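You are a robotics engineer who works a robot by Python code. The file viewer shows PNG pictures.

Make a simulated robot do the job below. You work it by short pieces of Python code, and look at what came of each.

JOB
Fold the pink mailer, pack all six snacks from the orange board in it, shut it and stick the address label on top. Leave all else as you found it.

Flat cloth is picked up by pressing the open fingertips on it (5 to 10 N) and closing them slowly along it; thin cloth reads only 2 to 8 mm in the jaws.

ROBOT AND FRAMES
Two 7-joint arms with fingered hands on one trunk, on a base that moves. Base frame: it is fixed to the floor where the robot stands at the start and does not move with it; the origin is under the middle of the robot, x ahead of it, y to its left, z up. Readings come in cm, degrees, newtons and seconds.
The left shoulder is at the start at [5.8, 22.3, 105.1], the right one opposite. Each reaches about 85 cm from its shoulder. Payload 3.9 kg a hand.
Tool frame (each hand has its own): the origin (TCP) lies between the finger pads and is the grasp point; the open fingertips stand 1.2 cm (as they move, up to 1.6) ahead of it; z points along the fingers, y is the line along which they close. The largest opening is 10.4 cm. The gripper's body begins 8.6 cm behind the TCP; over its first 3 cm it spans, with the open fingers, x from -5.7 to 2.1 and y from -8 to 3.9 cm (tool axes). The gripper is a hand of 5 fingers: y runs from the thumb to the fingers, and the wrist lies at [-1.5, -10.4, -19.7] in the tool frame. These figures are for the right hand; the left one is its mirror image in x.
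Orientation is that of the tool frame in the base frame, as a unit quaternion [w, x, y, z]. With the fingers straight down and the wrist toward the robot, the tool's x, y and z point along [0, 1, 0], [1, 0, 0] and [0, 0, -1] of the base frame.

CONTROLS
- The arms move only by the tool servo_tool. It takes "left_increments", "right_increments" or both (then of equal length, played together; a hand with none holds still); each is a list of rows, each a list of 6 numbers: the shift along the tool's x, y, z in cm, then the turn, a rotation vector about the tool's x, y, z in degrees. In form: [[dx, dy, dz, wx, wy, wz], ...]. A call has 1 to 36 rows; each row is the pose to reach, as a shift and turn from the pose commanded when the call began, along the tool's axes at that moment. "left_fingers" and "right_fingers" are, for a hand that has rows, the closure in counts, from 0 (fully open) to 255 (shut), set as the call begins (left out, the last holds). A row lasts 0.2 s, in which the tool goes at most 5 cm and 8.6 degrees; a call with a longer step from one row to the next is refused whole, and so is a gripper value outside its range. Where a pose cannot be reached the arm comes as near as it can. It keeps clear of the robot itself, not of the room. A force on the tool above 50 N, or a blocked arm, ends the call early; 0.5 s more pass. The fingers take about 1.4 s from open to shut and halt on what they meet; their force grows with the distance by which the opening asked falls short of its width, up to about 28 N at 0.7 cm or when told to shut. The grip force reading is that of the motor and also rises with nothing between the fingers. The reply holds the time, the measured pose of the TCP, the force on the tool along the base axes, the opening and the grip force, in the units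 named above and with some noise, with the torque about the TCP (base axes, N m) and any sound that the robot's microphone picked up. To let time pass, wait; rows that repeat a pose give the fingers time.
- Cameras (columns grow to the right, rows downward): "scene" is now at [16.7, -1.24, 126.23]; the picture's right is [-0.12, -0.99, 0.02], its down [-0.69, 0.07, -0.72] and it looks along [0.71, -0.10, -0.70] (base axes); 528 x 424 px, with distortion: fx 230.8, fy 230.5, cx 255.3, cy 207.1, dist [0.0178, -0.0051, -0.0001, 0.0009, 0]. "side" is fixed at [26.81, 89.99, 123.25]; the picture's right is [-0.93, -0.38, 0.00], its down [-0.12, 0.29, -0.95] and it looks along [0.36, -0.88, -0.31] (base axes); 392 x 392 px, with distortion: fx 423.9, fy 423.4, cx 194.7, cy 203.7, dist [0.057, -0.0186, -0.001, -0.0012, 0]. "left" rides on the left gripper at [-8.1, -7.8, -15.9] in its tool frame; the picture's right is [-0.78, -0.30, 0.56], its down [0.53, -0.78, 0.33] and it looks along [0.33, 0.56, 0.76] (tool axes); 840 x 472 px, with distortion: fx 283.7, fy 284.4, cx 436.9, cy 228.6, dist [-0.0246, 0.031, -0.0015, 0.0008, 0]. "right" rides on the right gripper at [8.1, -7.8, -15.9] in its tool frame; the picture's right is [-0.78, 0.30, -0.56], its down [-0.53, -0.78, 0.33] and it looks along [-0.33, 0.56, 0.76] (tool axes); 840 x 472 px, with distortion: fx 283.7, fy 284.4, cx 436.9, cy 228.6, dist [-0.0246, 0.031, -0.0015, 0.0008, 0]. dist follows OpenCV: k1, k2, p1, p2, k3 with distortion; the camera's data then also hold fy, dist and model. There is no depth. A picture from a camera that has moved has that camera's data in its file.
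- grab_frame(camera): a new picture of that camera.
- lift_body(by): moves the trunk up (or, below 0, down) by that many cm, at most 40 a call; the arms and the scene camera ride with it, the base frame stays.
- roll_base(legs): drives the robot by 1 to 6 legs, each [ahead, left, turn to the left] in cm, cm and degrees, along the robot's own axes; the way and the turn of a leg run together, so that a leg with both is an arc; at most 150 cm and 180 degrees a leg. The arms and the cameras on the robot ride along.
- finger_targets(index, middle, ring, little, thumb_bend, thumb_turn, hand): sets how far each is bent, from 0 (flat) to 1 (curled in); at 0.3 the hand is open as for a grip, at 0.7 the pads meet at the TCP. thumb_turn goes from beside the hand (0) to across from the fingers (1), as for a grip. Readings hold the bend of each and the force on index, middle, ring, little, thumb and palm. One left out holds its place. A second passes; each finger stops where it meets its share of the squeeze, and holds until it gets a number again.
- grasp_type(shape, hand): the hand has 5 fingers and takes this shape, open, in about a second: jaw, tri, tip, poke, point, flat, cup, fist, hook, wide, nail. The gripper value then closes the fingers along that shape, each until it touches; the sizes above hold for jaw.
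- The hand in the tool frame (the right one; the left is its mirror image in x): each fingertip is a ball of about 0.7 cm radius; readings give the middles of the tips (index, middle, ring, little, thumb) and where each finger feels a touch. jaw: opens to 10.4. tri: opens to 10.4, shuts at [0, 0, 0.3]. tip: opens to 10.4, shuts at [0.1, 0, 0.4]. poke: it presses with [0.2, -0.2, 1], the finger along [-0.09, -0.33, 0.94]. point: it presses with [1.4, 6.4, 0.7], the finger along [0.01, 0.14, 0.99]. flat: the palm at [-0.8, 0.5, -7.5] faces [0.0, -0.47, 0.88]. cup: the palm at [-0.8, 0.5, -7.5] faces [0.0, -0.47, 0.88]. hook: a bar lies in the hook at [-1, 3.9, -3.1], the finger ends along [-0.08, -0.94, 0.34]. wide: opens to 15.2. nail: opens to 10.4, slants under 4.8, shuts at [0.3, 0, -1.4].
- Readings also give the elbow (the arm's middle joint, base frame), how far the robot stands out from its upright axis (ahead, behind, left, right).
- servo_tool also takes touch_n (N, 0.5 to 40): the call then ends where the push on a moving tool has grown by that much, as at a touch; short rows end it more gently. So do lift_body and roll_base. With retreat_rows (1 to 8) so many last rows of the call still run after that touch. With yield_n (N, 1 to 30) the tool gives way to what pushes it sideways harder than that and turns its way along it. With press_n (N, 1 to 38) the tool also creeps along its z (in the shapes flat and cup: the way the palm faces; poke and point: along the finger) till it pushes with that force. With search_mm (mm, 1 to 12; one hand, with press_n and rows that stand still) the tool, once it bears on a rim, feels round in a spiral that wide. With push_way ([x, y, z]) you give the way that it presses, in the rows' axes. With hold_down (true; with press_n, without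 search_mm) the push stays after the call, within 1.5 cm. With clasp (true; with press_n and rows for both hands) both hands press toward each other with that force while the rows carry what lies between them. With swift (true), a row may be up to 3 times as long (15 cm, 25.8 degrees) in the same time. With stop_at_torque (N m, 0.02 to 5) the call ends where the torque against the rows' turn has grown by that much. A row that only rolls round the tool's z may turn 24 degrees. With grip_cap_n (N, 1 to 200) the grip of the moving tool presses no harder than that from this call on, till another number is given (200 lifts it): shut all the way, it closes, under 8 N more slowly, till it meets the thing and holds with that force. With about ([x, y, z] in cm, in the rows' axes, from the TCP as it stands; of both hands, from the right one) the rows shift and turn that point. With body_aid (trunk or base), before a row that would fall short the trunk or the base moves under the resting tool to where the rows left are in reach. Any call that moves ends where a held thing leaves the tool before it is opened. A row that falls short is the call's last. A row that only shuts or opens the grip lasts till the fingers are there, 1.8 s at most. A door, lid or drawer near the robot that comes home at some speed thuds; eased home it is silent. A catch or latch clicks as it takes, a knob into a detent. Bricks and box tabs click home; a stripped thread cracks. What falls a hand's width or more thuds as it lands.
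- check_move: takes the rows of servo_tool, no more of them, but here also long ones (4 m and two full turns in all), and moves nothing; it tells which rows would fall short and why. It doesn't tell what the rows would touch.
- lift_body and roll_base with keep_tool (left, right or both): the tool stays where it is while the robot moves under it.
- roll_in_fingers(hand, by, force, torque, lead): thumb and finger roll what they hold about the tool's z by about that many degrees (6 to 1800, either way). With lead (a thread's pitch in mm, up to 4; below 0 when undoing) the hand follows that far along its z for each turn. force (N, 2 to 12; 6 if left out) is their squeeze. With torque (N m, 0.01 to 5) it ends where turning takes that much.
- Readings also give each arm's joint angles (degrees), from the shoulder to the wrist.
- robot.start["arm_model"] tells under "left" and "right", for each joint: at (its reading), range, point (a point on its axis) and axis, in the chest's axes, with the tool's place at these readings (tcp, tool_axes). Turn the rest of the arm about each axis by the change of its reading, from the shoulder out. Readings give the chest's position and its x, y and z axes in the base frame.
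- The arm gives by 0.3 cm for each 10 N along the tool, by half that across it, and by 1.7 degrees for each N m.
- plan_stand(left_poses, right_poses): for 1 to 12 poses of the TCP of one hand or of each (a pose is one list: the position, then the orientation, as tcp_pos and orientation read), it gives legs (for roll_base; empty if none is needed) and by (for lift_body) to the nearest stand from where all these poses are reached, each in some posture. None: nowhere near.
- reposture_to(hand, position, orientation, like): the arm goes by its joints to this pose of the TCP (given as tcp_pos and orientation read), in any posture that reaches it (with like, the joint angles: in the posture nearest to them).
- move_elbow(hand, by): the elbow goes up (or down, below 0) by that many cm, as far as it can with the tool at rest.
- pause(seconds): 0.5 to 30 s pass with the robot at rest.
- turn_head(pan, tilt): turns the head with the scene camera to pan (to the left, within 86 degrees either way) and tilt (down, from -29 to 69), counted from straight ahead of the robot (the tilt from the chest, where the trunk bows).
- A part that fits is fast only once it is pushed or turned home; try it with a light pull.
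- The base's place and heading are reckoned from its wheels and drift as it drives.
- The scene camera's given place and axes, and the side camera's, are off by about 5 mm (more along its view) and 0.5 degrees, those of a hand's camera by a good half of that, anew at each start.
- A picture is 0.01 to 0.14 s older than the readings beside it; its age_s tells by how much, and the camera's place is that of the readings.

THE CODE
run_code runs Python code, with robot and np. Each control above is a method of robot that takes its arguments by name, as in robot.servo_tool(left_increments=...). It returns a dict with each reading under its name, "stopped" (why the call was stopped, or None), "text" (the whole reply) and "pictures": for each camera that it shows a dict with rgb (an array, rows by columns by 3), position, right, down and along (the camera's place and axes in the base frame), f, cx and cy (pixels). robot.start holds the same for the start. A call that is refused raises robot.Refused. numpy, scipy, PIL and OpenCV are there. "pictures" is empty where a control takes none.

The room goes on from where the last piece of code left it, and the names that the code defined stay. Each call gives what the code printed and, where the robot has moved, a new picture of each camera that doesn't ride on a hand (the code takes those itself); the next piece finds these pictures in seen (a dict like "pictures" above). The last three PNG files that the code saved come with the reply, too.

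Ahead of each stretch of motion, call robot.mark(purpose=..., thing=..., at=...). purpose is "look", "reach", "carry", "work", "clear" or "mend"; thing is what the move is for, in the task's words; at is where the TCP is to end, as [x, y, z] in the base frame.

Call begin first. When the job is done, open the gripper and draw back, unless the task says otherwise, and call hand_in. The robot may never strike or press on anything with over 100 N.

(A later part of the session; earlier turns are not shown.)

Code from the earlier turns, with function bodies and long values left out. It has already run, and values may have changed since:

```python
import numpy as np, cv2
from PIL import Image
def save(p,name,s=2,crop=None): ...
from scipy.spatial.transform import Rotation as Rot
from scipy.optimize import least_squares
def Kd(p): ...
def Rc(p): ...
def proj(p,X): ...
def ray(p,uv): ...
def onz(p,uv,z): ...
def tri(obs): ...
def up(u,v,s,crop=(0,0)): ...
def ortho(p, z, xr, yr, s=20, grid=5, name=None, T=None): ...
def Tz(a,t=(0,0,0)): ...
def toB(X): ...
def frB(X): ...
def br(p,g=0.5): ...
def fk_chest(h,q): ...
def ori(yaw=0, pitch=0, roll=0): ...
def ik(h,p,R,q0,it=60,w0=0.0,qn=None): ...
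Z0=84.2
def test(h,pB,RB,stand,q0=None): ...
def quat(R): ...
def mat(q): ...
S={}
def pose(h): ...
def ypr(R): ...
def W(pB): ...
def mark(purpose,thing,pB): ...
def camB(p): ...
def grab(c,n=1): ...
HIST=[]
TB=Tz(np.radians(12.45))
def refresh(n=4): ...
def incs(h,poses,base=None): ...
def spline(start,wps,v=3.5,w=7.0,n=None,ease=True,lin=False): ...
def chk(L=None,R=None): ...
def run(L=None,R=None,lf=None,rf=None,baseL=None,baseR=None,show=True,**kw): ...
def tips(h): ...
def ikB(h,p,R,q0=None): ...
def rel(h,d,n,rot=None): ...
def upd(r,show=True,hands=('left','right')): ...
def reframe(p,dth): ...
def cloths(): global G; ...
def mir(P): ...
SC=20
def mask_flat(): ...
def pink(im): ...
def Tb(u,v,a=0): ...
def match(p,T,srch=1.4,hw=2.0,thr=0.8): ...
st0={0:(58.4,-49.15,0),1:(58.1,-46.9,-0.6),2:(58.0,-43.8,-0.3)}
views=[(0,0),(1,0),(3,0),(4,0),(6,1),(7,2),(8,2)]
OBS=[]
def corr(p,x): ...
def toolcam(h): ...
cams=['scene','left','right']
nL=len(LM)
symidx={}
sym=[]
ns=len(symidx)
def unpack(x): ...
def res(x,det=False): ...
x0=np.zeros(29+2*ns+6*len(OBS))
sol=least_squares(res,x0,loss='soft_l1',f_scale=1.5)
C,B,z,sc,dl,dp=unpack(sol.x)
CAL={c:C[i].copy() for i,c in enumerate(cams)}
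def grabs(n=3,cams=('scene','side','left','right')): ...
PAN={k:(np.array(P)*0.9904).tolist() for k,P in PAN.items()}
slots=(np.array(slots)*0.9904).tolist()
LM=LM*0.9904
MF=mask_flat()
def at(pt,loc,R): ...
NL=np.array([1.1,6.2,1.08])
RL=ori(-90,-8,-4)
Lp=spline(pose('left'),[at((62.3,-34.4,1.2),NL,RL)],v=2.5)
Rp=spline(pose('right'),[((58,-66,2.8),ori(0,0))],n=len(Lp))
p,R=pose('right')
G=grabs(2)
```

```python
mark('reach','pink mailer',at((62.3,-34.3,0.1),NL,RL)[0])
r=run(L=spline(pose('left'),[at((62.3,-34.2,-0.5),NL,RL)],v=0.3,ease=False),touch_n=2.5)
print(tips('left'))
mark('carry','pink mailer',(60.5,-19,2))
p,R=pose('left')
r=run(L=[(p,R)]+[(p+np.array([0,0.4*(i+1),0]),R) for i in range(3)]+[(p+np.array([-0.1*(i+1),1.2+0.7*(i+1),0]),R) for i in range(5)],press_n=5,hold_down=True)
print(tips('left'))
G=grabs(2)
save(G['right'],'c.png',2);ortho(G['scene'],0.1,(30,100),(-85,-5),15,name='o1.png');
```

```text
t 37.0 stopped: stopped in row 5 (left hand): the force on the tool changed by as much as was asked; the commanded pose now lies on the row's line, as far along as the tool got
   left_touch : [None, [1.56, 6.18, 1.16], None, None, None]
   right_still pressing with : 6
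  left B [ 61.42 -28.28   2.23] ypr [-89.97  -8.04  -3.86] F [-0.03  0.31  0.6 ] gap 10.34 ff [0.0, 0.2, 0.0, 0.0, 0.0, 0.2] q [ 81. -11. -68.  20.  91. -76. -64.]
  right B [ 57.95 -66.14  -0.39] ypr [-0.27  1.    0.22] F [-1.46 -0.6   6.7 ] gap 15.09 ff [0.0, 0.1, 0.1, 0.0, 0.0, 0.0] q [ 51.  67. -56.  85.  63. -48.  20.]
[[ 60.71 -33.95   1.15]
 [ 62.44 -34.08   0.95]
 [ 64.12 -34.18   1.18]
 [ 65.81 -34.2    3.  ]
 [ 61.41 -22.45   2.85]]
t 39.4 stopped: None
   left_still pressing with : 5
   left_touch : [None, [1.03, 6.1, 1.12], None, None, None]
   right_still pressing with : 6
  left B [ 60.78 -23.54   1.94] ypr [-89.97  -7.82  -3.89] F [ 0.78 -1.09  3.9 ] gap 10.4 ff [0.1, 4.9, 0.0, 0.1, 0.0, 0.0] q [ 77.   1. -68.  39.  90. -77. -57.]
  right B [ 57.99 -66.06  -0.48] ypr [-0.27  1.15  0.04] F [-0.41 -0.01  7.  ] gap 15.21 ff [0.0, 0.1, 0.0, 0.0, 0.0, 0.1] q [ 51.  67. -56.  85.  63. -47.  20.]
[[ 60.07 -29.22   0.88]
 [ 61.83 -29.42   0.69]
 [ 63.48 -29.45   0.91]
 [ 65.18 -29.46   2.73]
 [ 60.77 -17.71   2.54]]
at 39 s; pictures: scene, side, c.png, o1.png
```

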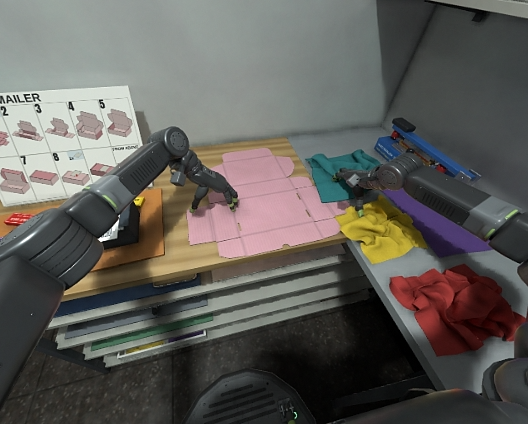

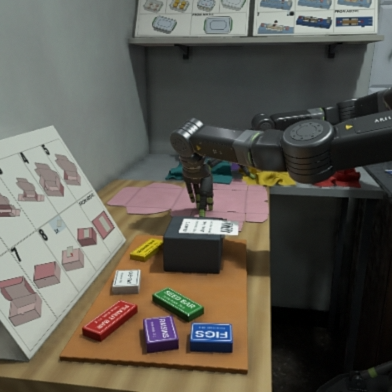

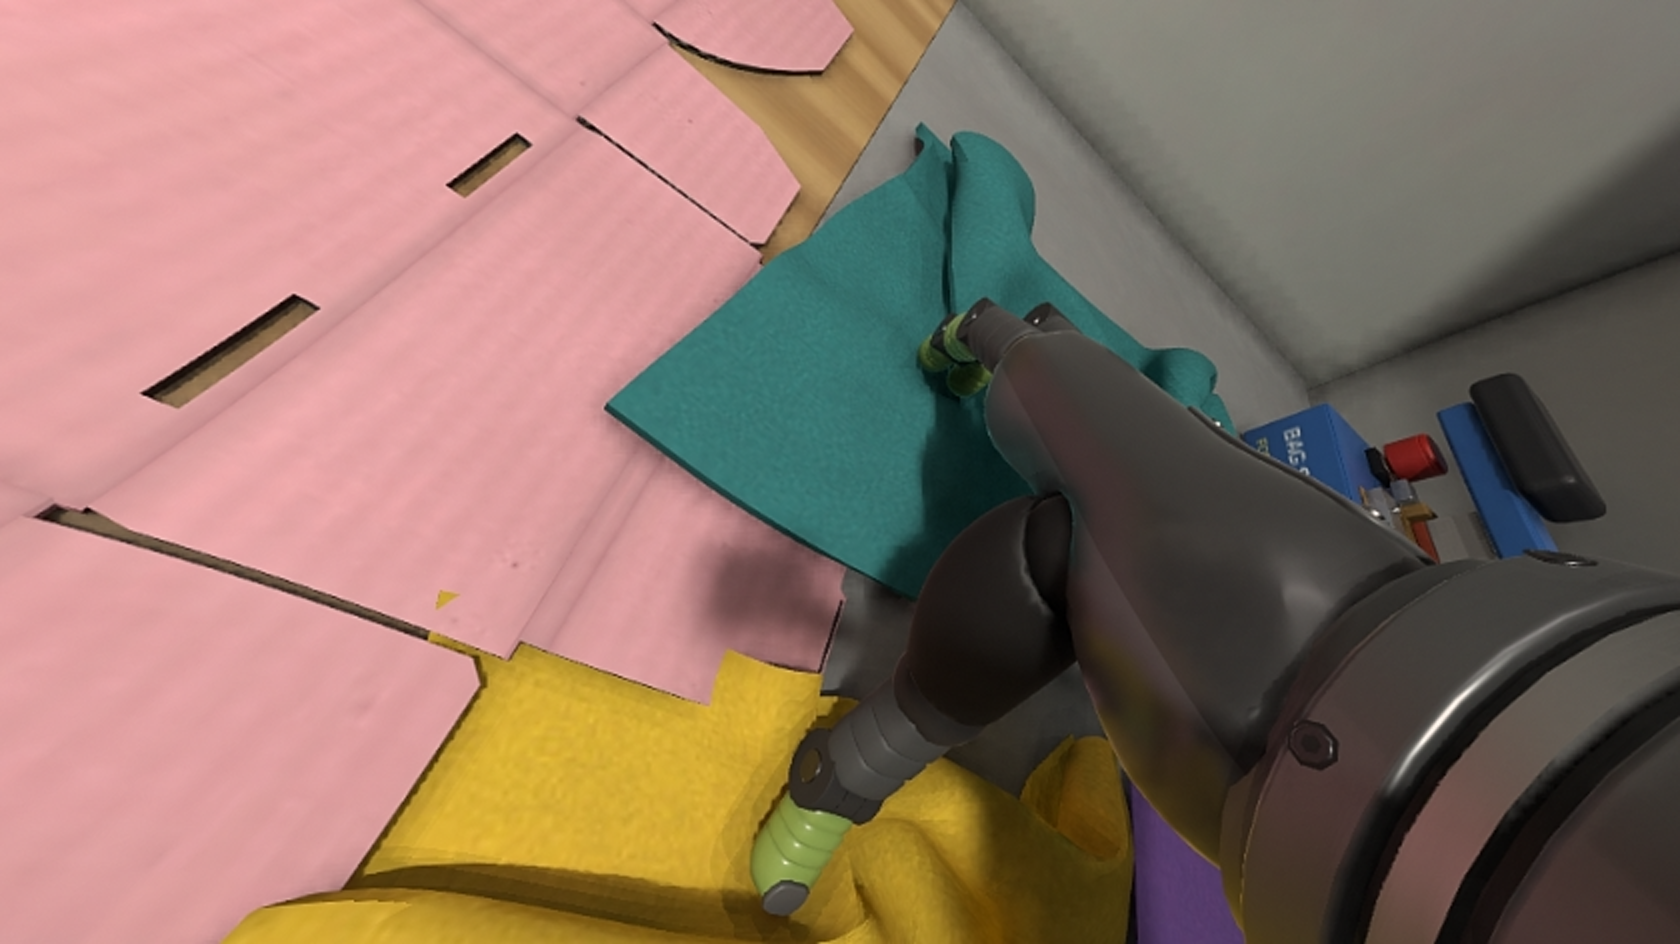

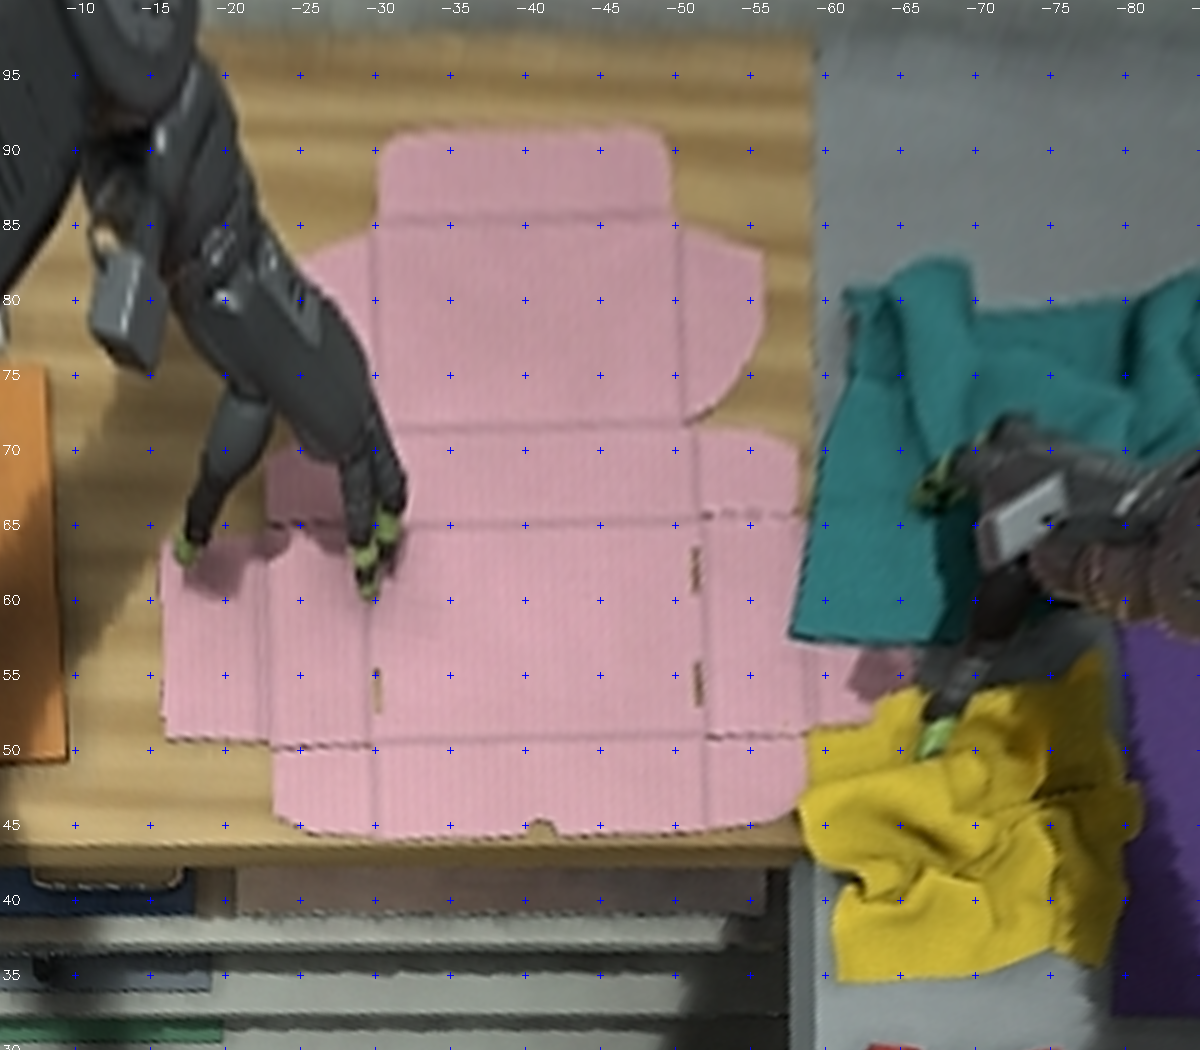

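```python
mark('carry','pink mailer',(61,-18.4,2))
r=run(L=rel('left',(0.3,5.0,0),7),press_n=5,hold_down=True)
print(tips('left'))
G=grabs(2)
save(G['right'],'c.png',2);ortho(G['scene'],0.1,(30,100),(-85,-5),15,name='o1.png');
def fitflat(G,guess,cs=('scene','left','right'),idx=None):
    b=np.array(guess,float)
    for it in range(2):
        O={c:[o for o in match(G[c],Tb(*b),thr=0.8) if idx is None or o[0] in idx] for c in cs}
        def f(x):
            T=Tb(*x);out=[]
            for c,o in O.items():
                if o:
                    X=np.c_[LM[[i for i,_,_ in o]],np.full(len(o),0.1)]@T[:3,:3].T+T[:3,3]
                    out.append((proj(G[c],X)-np.array([uv for _,uv,_ in o])).ravel())
            return np.concatenate(out)
        s=least_squares(f,b,loss='soft_l1',f_scale=0.7);b=s.x
    print('flat fit',b,{c:len(o) for c,o in O.items()},np.median(np.abs(s.fun)));return b
BP=fitflat(G,(58,-35.7,1))
```

```text
t 41.4 stopped: None
   left_still pressing with : 5
   left_touch : [None, [0.99, 5.86, 1.09], None, None, None]
   right_still pressing with : 6
  left B [ 61.01 -18.46   2.06] ypr [-89.97  -7.93  -3.87] F [-0.74 -1.48  3.1 ] gap 10.29 ff [0.1, 4.0, 0.0, 0.1, 0.0, 0.0] q [ 76.   8. -66.  45.  90. -80. -59.]
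  right B [ 58.01 -66.05  -0.5 ] ypr [-0.27  1.07  0.13] F [-0.1   0.02  5.2 ] gap 15.16 ff [0.0, 0.0, 0.0, 0.0, 0.1, 0.0] q [ 51.  67. -56.  85.  63. -47.  20.]
[[ 60.29 -24.14   0.99]
 [ 62.03 -24.14   0.79]
 [ 63.7  -24.36   1.02]
 [ 65.4  -24.38   2.84]
 [ 60.99 -12.62   2.67]]
flat fit [ 58.2  -35.38   1.68] {'scene': 19, 'left': 10, 'right': 1} 0.3055766558993156
at 41 s; pictures: scene, side, c.png, o1.png
```

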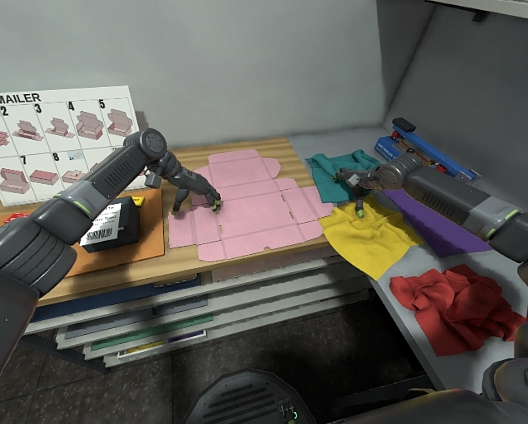

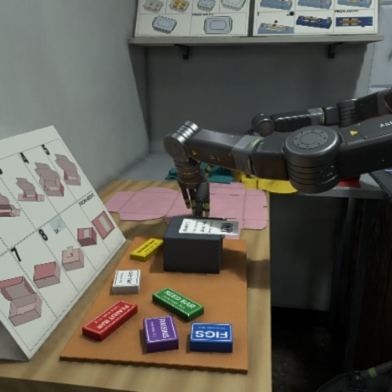

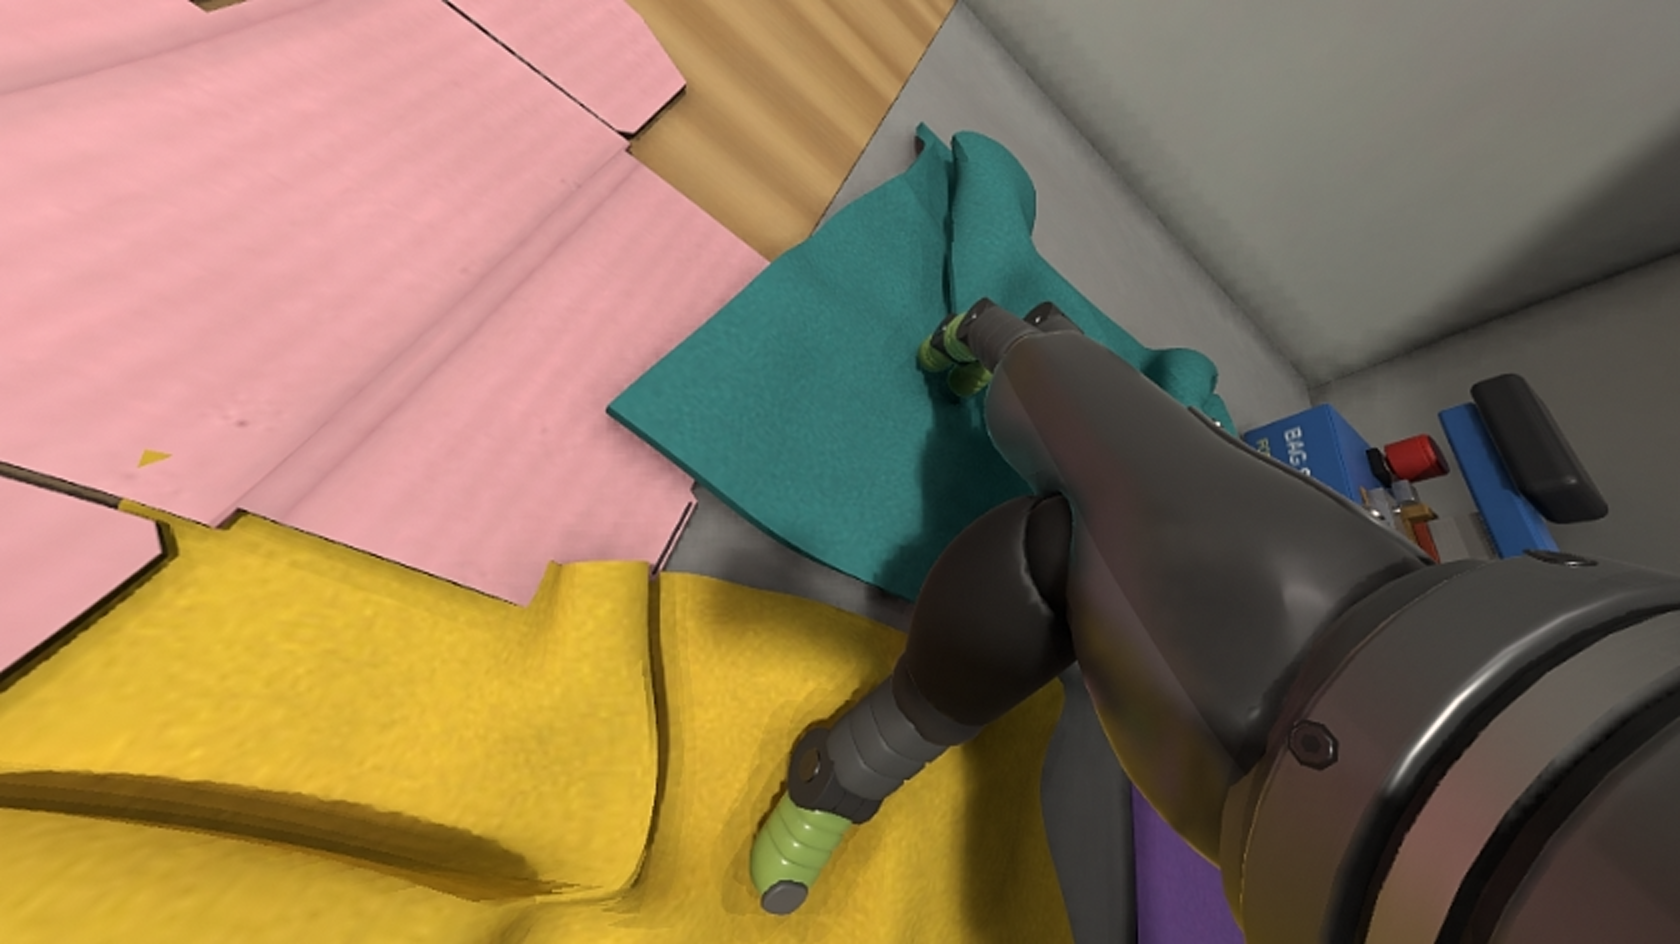

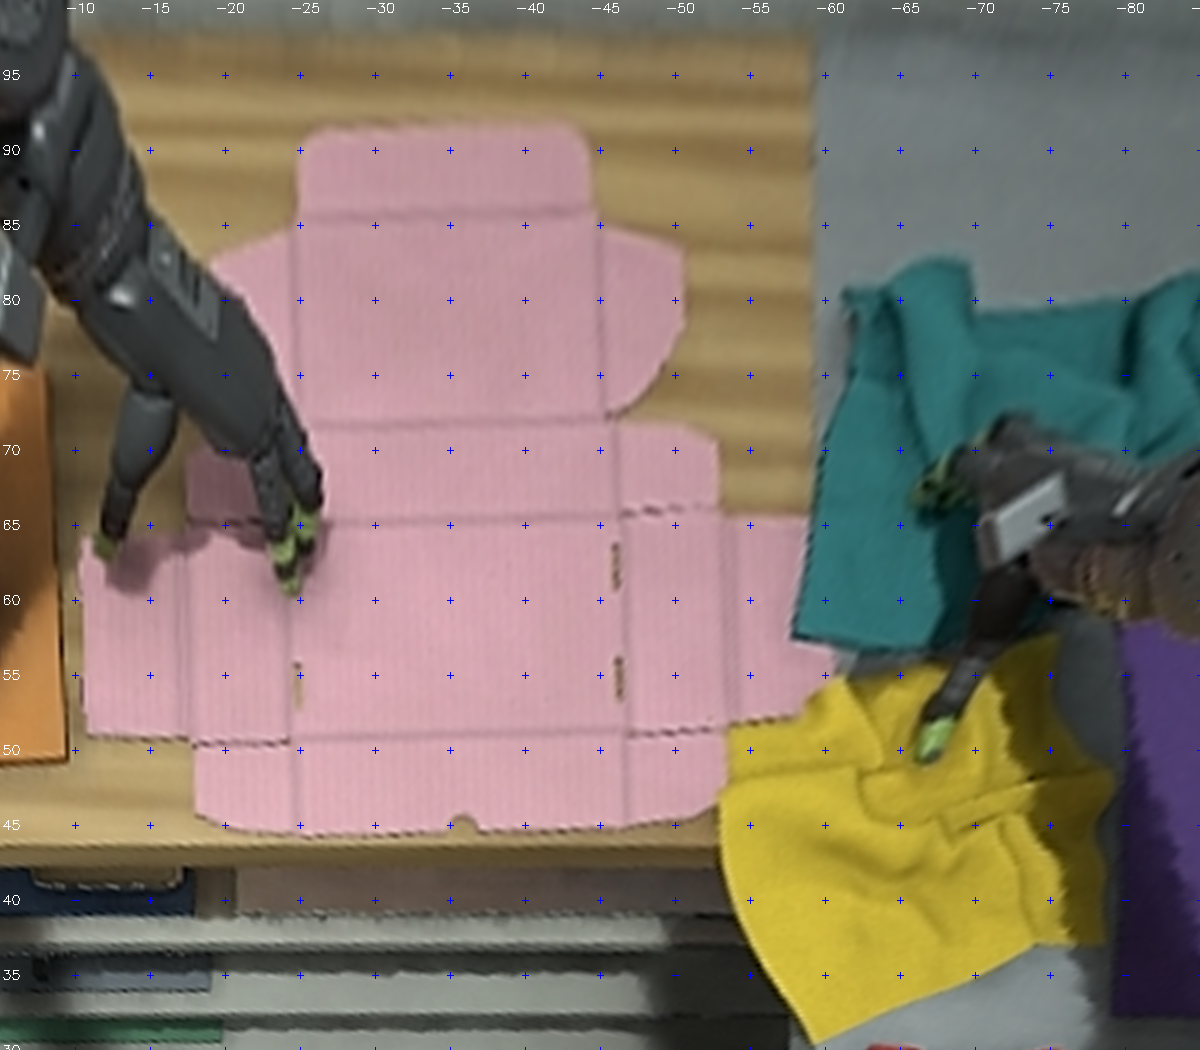

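```python
mark('mend','pink mailer (free it from the cloths)',(57,-72.5,-0.5))
p,R=pose('left');c=p+R@NL
rows=[at(c,NL,ori(-90,a,-3)) for a in(-5,-2,0,1.2,1.2)]
r=run(L=rows,press_n=10,hold_down=True);print(tips('left'))
p,R=pose('right')
r=run(R=[(p,R)]*3+rel('right',(-0.6,-3.0,0),6),press_n=16,hold_down=True)
print(r['right_moment'])
G=grabs(2)
save(G['right'],'c.png',2);ortho(G['scene'],0.1,(25,95),(-90,-5),15,name='o1.png');
```

```text
t 42.6 stopped: None
   left_still pressing with : 10
   left_touch : [None, [1.06, 5.84, 1.04], None, None, [0.03, -6.03, 0.8]]
   right_still pressing with : 6
  left B [ 60.98 -18.12   1.1 ] ypr [-90.08   1.43  -2.81] F [0.32 0.54 7.7 ] gap 10.37 ff [0.1, 5.1, 0.0, 0.1, 3.0, 0.0] q [ 71.  12. -61.  48.  94. -76. -63.]
  right B [ 58.   -66.07  -0.49] ypr [-0.27  1.07  0.13] F [0.06 0.29 5.  ] gap 15.16 ff [0.0, 0.0, 0.0, 0.1, 0.0, 0.1] q [ 51.  67. -56.  85.  63. -47.  20.]
[[ 60.32 -23.91   0.96]
 [ 62.05 -23.92   0.79]
 [ 63.73 -24.09   1.08]
 [ 65.39 -23.8    2.91]
 [ 60.95 -12.13   0.72]]
t 45.0 stopped: None
   left_still pressing with : 10
   left_touch : [None, [1.08, 5.91, 1.0], None, None, [0.32, -6.43, 0.74]]
   right_still pressing with : 16
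   right_touch : [None, None, None, None, [0.16, -8.41, -0.86]]
  left B [ 60.98 -18.07   1.12] ypr [-90.08   1.44  -2.69] F [ 1.39 -0.2  11.  ] gap 9.49 ff [0.1, 3.7, 0.0, 0.0, 7.1, 0.1] q [ 71.  12. -62.  48.  94. -76. -63.]
  right B [ 57.56 -68.57  -0.77] ypr [-0.11  1.88  0.04] F [ 0.16  6.31 15.8 ] gap 15.16 ff [0.0, 0.1, 0.0, 0.0, 0.5, 0.1] q [ 50.  68. -55.  82.  68. -44.  14.]
[-0.08, -0.61, 0.0]
at 49 s; pictures: scene, side, c.png, o1.png
```

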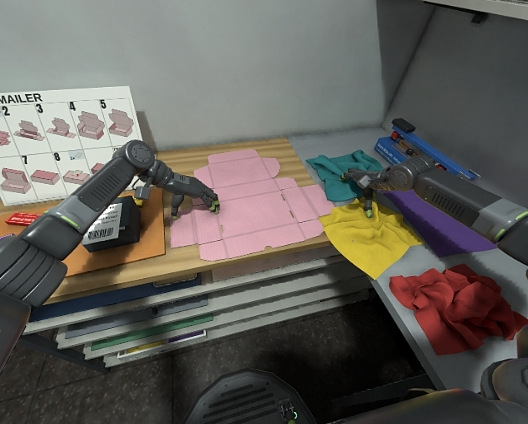

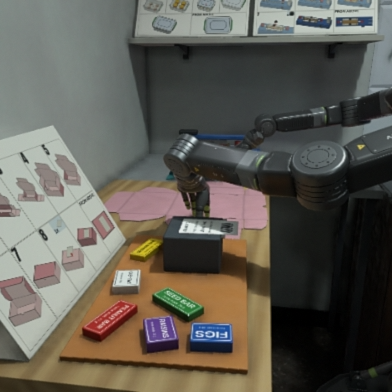

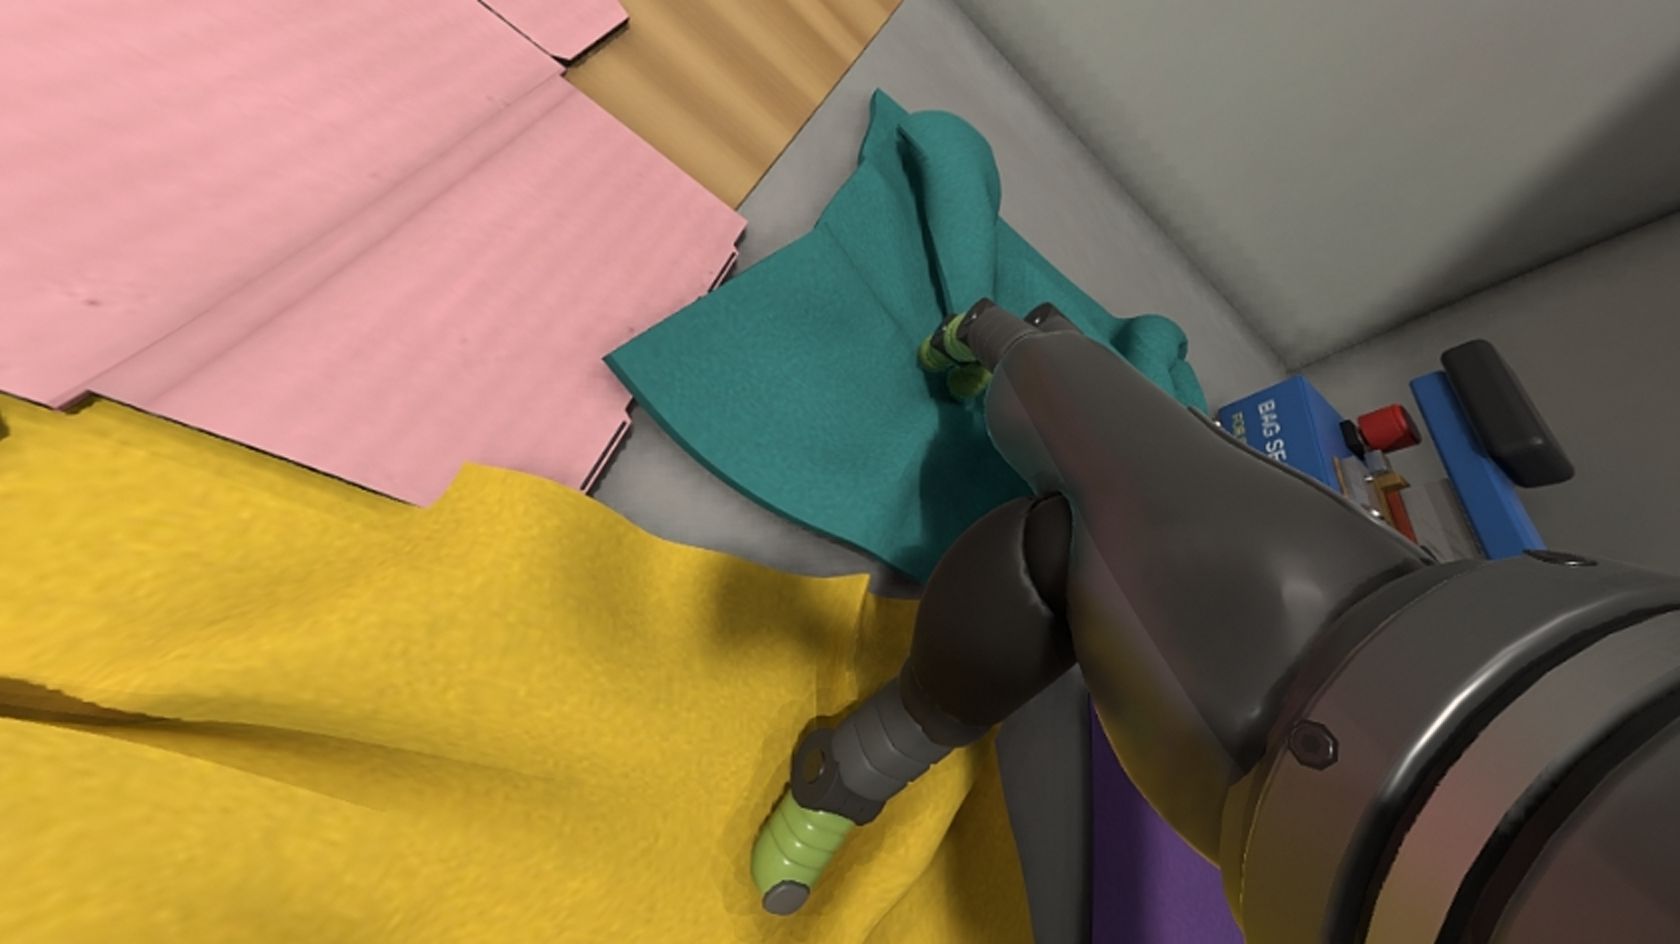

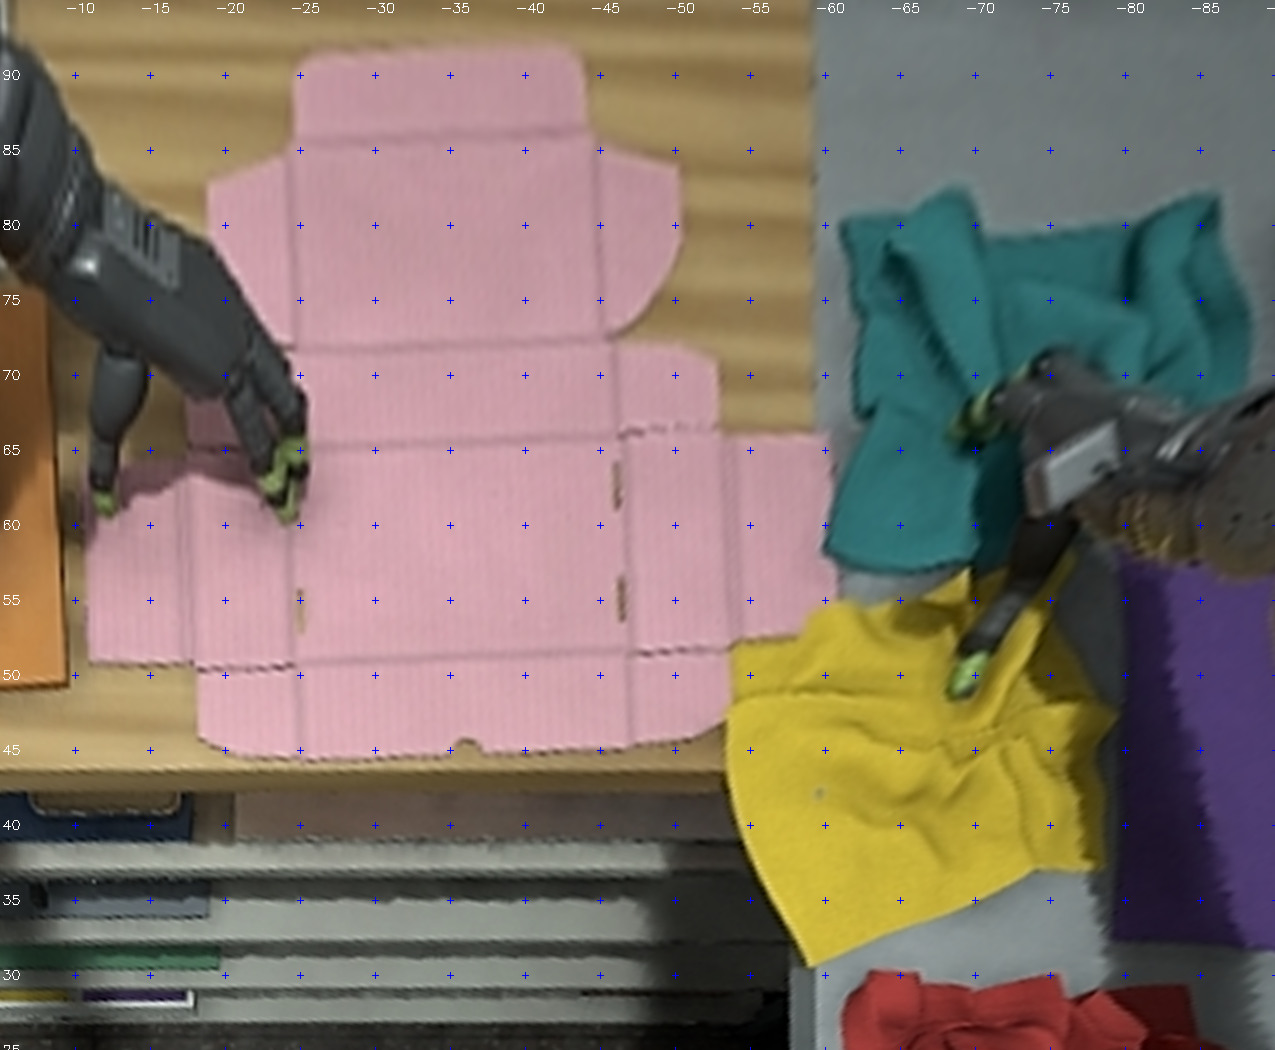

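```python
print(S['left_fingertips'],S['left_bend'])
p,R=pose('right');NT=np.array([0,-8.4,-0.8]);c=p+R@NT
rows=[at(c,NT,ori(0,a)) for a in(3,4.5,4.5)]+[at(c+np.array([-0.7,-3.0,0])*(i+1)/7,NT,ori(0,4.5)) for i in range(7)]
r=run(R=rows,press_n=13,hold_down=True)
print(r['right_moment'],r['left_moment'])
G=grabs(2)
save(G['right'],'c.png',2);ortho(G['scene'],0.1,(25,95),(-90,-5),15,name='o1.png');
```

```text
[[-0.64, 5.78, 0.32], [1.13, 6.07, 0.39], [2.76, 5.97, 0.03], [4.33, 5.72, -1.88], [-0.07, -5.86, 0.09]] [0.3, 0.29, 0.3, 0.3, 0.38, 0.97]
t 53.8 stopped: None
   left_still pressing with : 10
   left_touch : [None, [1.08, 6.01, 1.11], None, None, [0.21, -6.17, 0.77]]
   right_still pressing with : 13
  left B [ 60.98 -18.24   1.03] ypr [-89.74   1.33  -2.57] F [ 0.8 -1.   9.3] gap 9.58 ff [0.0, 6.6, 0.1, 0.1, 6.1, 0.0] q [ 71.  12. -62.  48.  94. -75. -63.]
  right B [ 56.74 -71.76  -0.62] ypr [-0.59  2.36 -0.  ] F [ 1.64  4.66 13.6 ] gap 15.16 ff [0.0, 0.0, 0.0, 0.0, 0.1, 0.0] q [ 48.  71. -54.  80.  72. -42.   9.]
[-0.14, 0.4, -0.14] [0.11, -0.05, 0.23]
at 58 s; pictures: scene, side, c.png, o1.png
```

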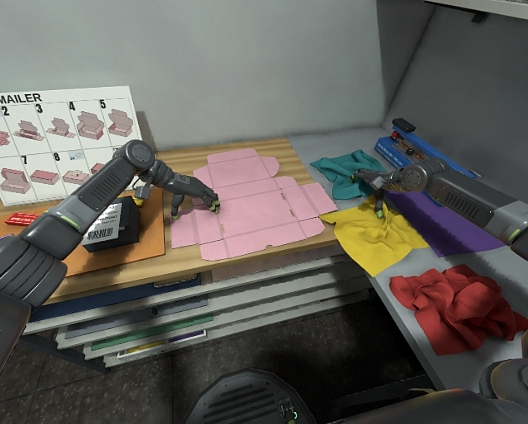

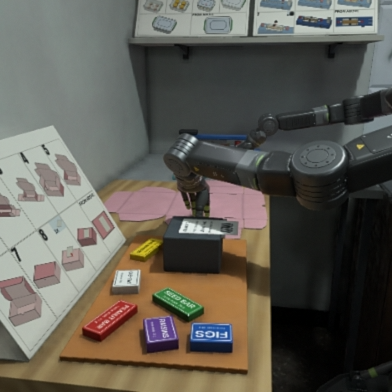

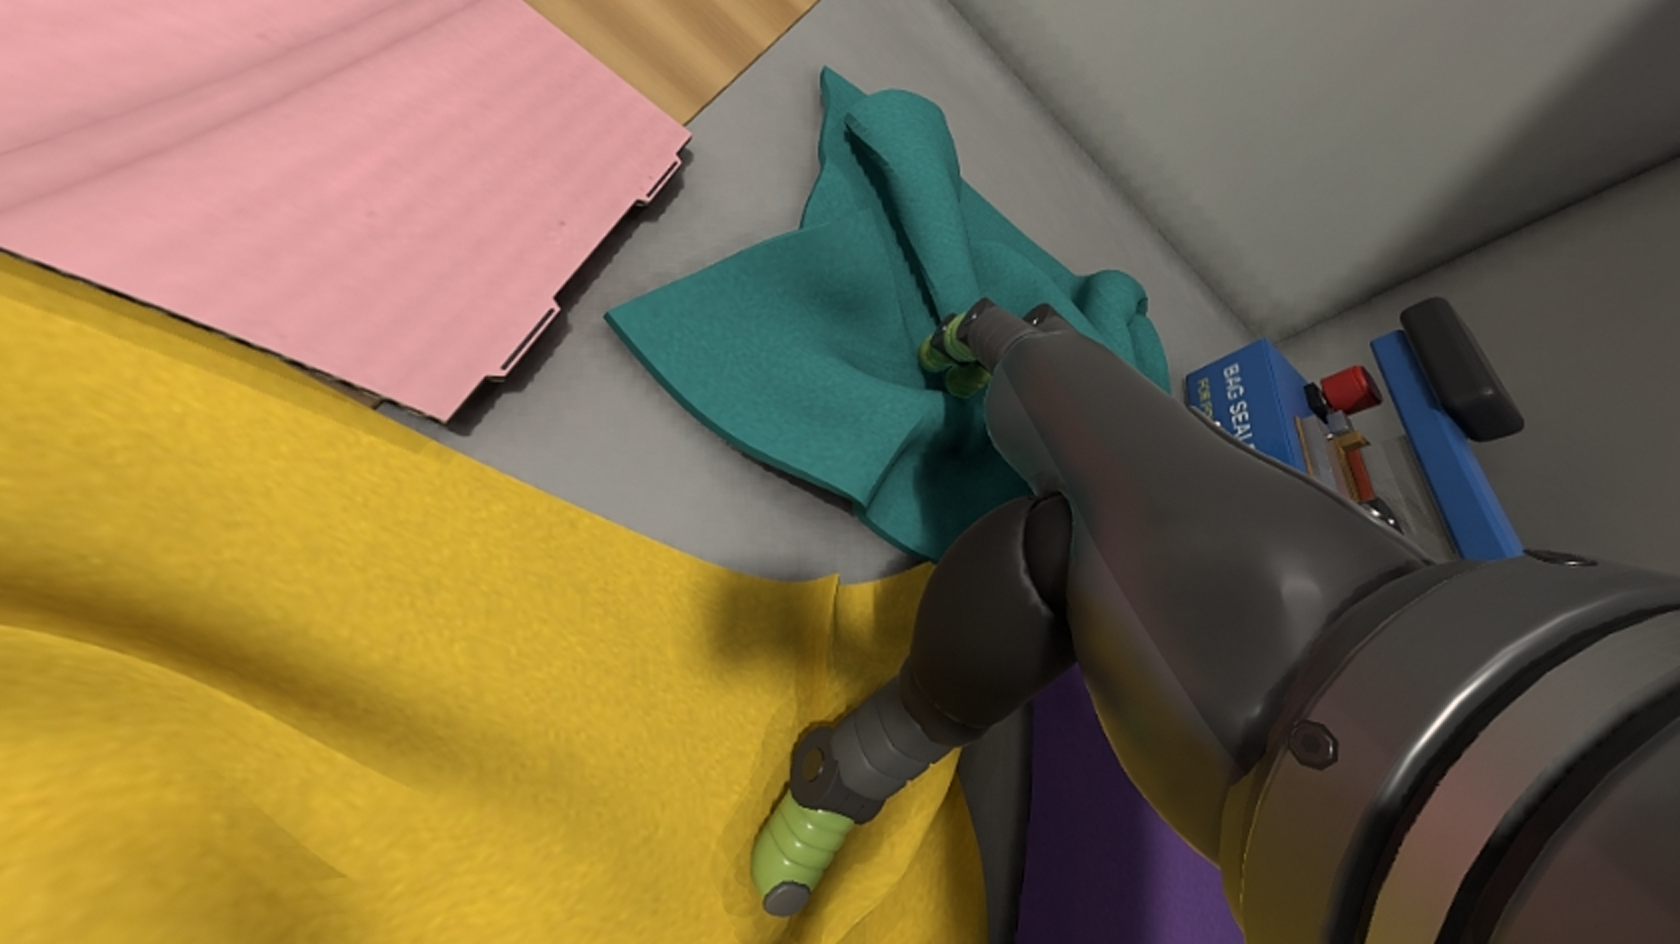

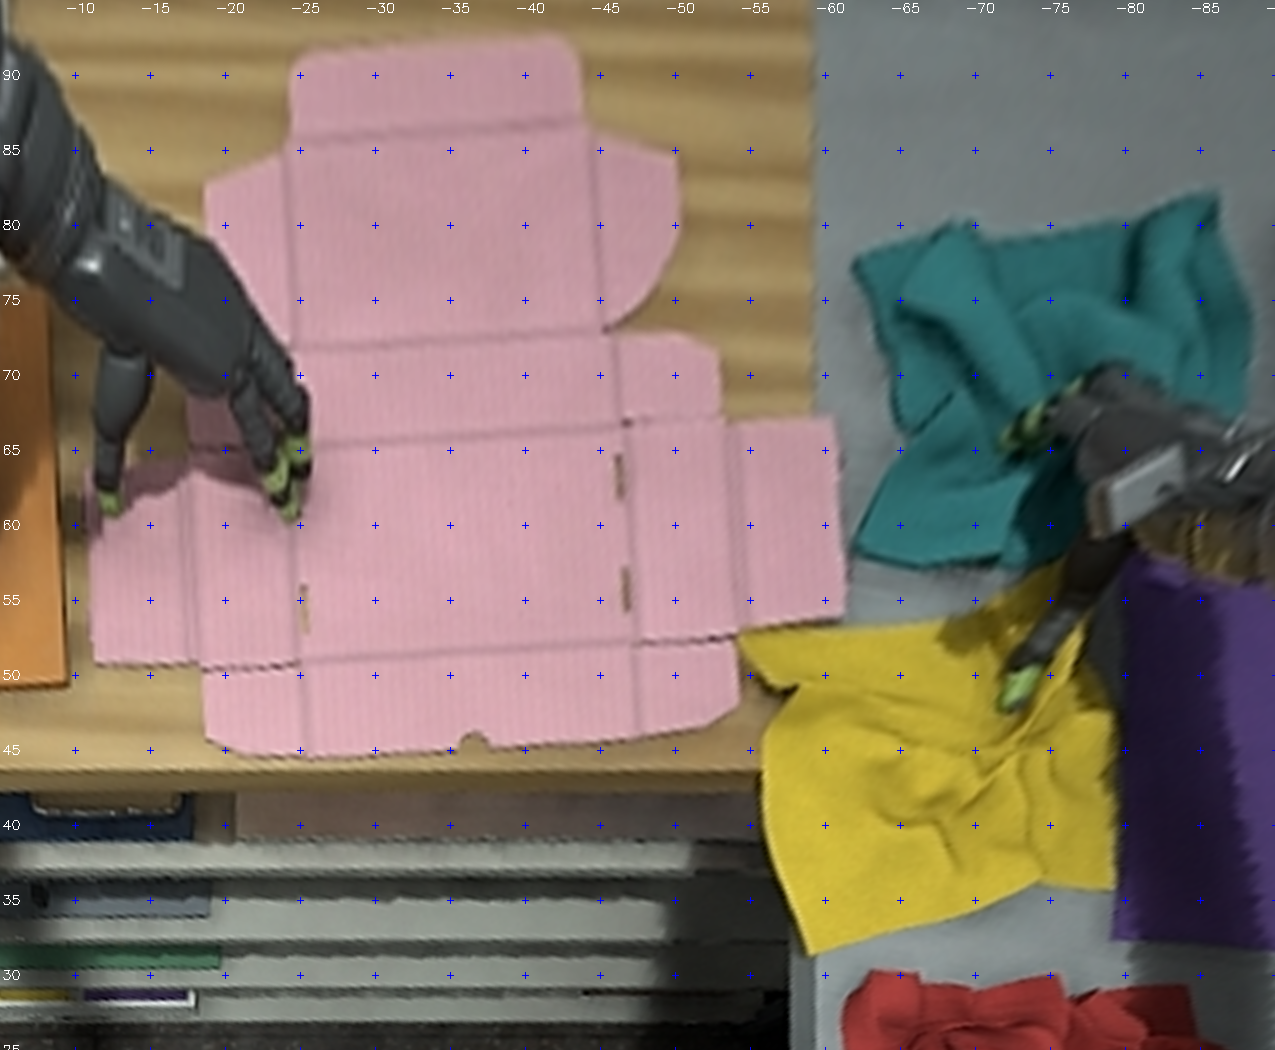

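```python
mark('mend','pink mailer (free it from the cloths)',(55,-76,1.5))
p,R=pose('right');c=p+R@NT
rows=[at(c,NT,ori(0,a)) for a in(8,13)]+[at(c+np.array([-1.0,-4.2,0])*(i+1)/6,NT,ori(0,13)) for i in range(6)]
r=run(R=rows,press_n=10,hold_down=True,push_way=[float(x) for x in R.T@np.array([0,0,-1.])])
G=grabs(2)
save(G['right'],'c.png',2);ortho(G['scene'],0.1,(25,95),(-90,-5),15,name='o1.png');
```

```text
t 60.5 stopped: None
   left_still pressing with : 10
   left_touch : [None, [0.76, 6.55, 1.02], None, None, [0.32, -6.03, 0.77]]
   right_still pressing with : 10
   right_touch : [None, None, None, None, [0.69, -8.48, -0.61]]
  left B [ 60.82 -18.67   1.06] ypr [-90.3    0.85  -2.86] F [-2.18 -8.94  9.7 ] gap 9.26 ff [0.0, 8.2, 0.0, 0.1, 9.0, 0.1] q [ 71.  12. -62.  48.  93. -76. -63.]
  right B [ 55.77 -75.59   0.94] ypr [-1.81 12.17  1.15] F [ 2.53 15.62 14.5 ] gap 15.15 ff [0.1, 0.0, 0.0, 0.0, 0.4, 0.1] q [ 41.  78. -53.  81.  81. -26.   4.]
at 65 s; pictures: scene, side, c.png, o1.png
```

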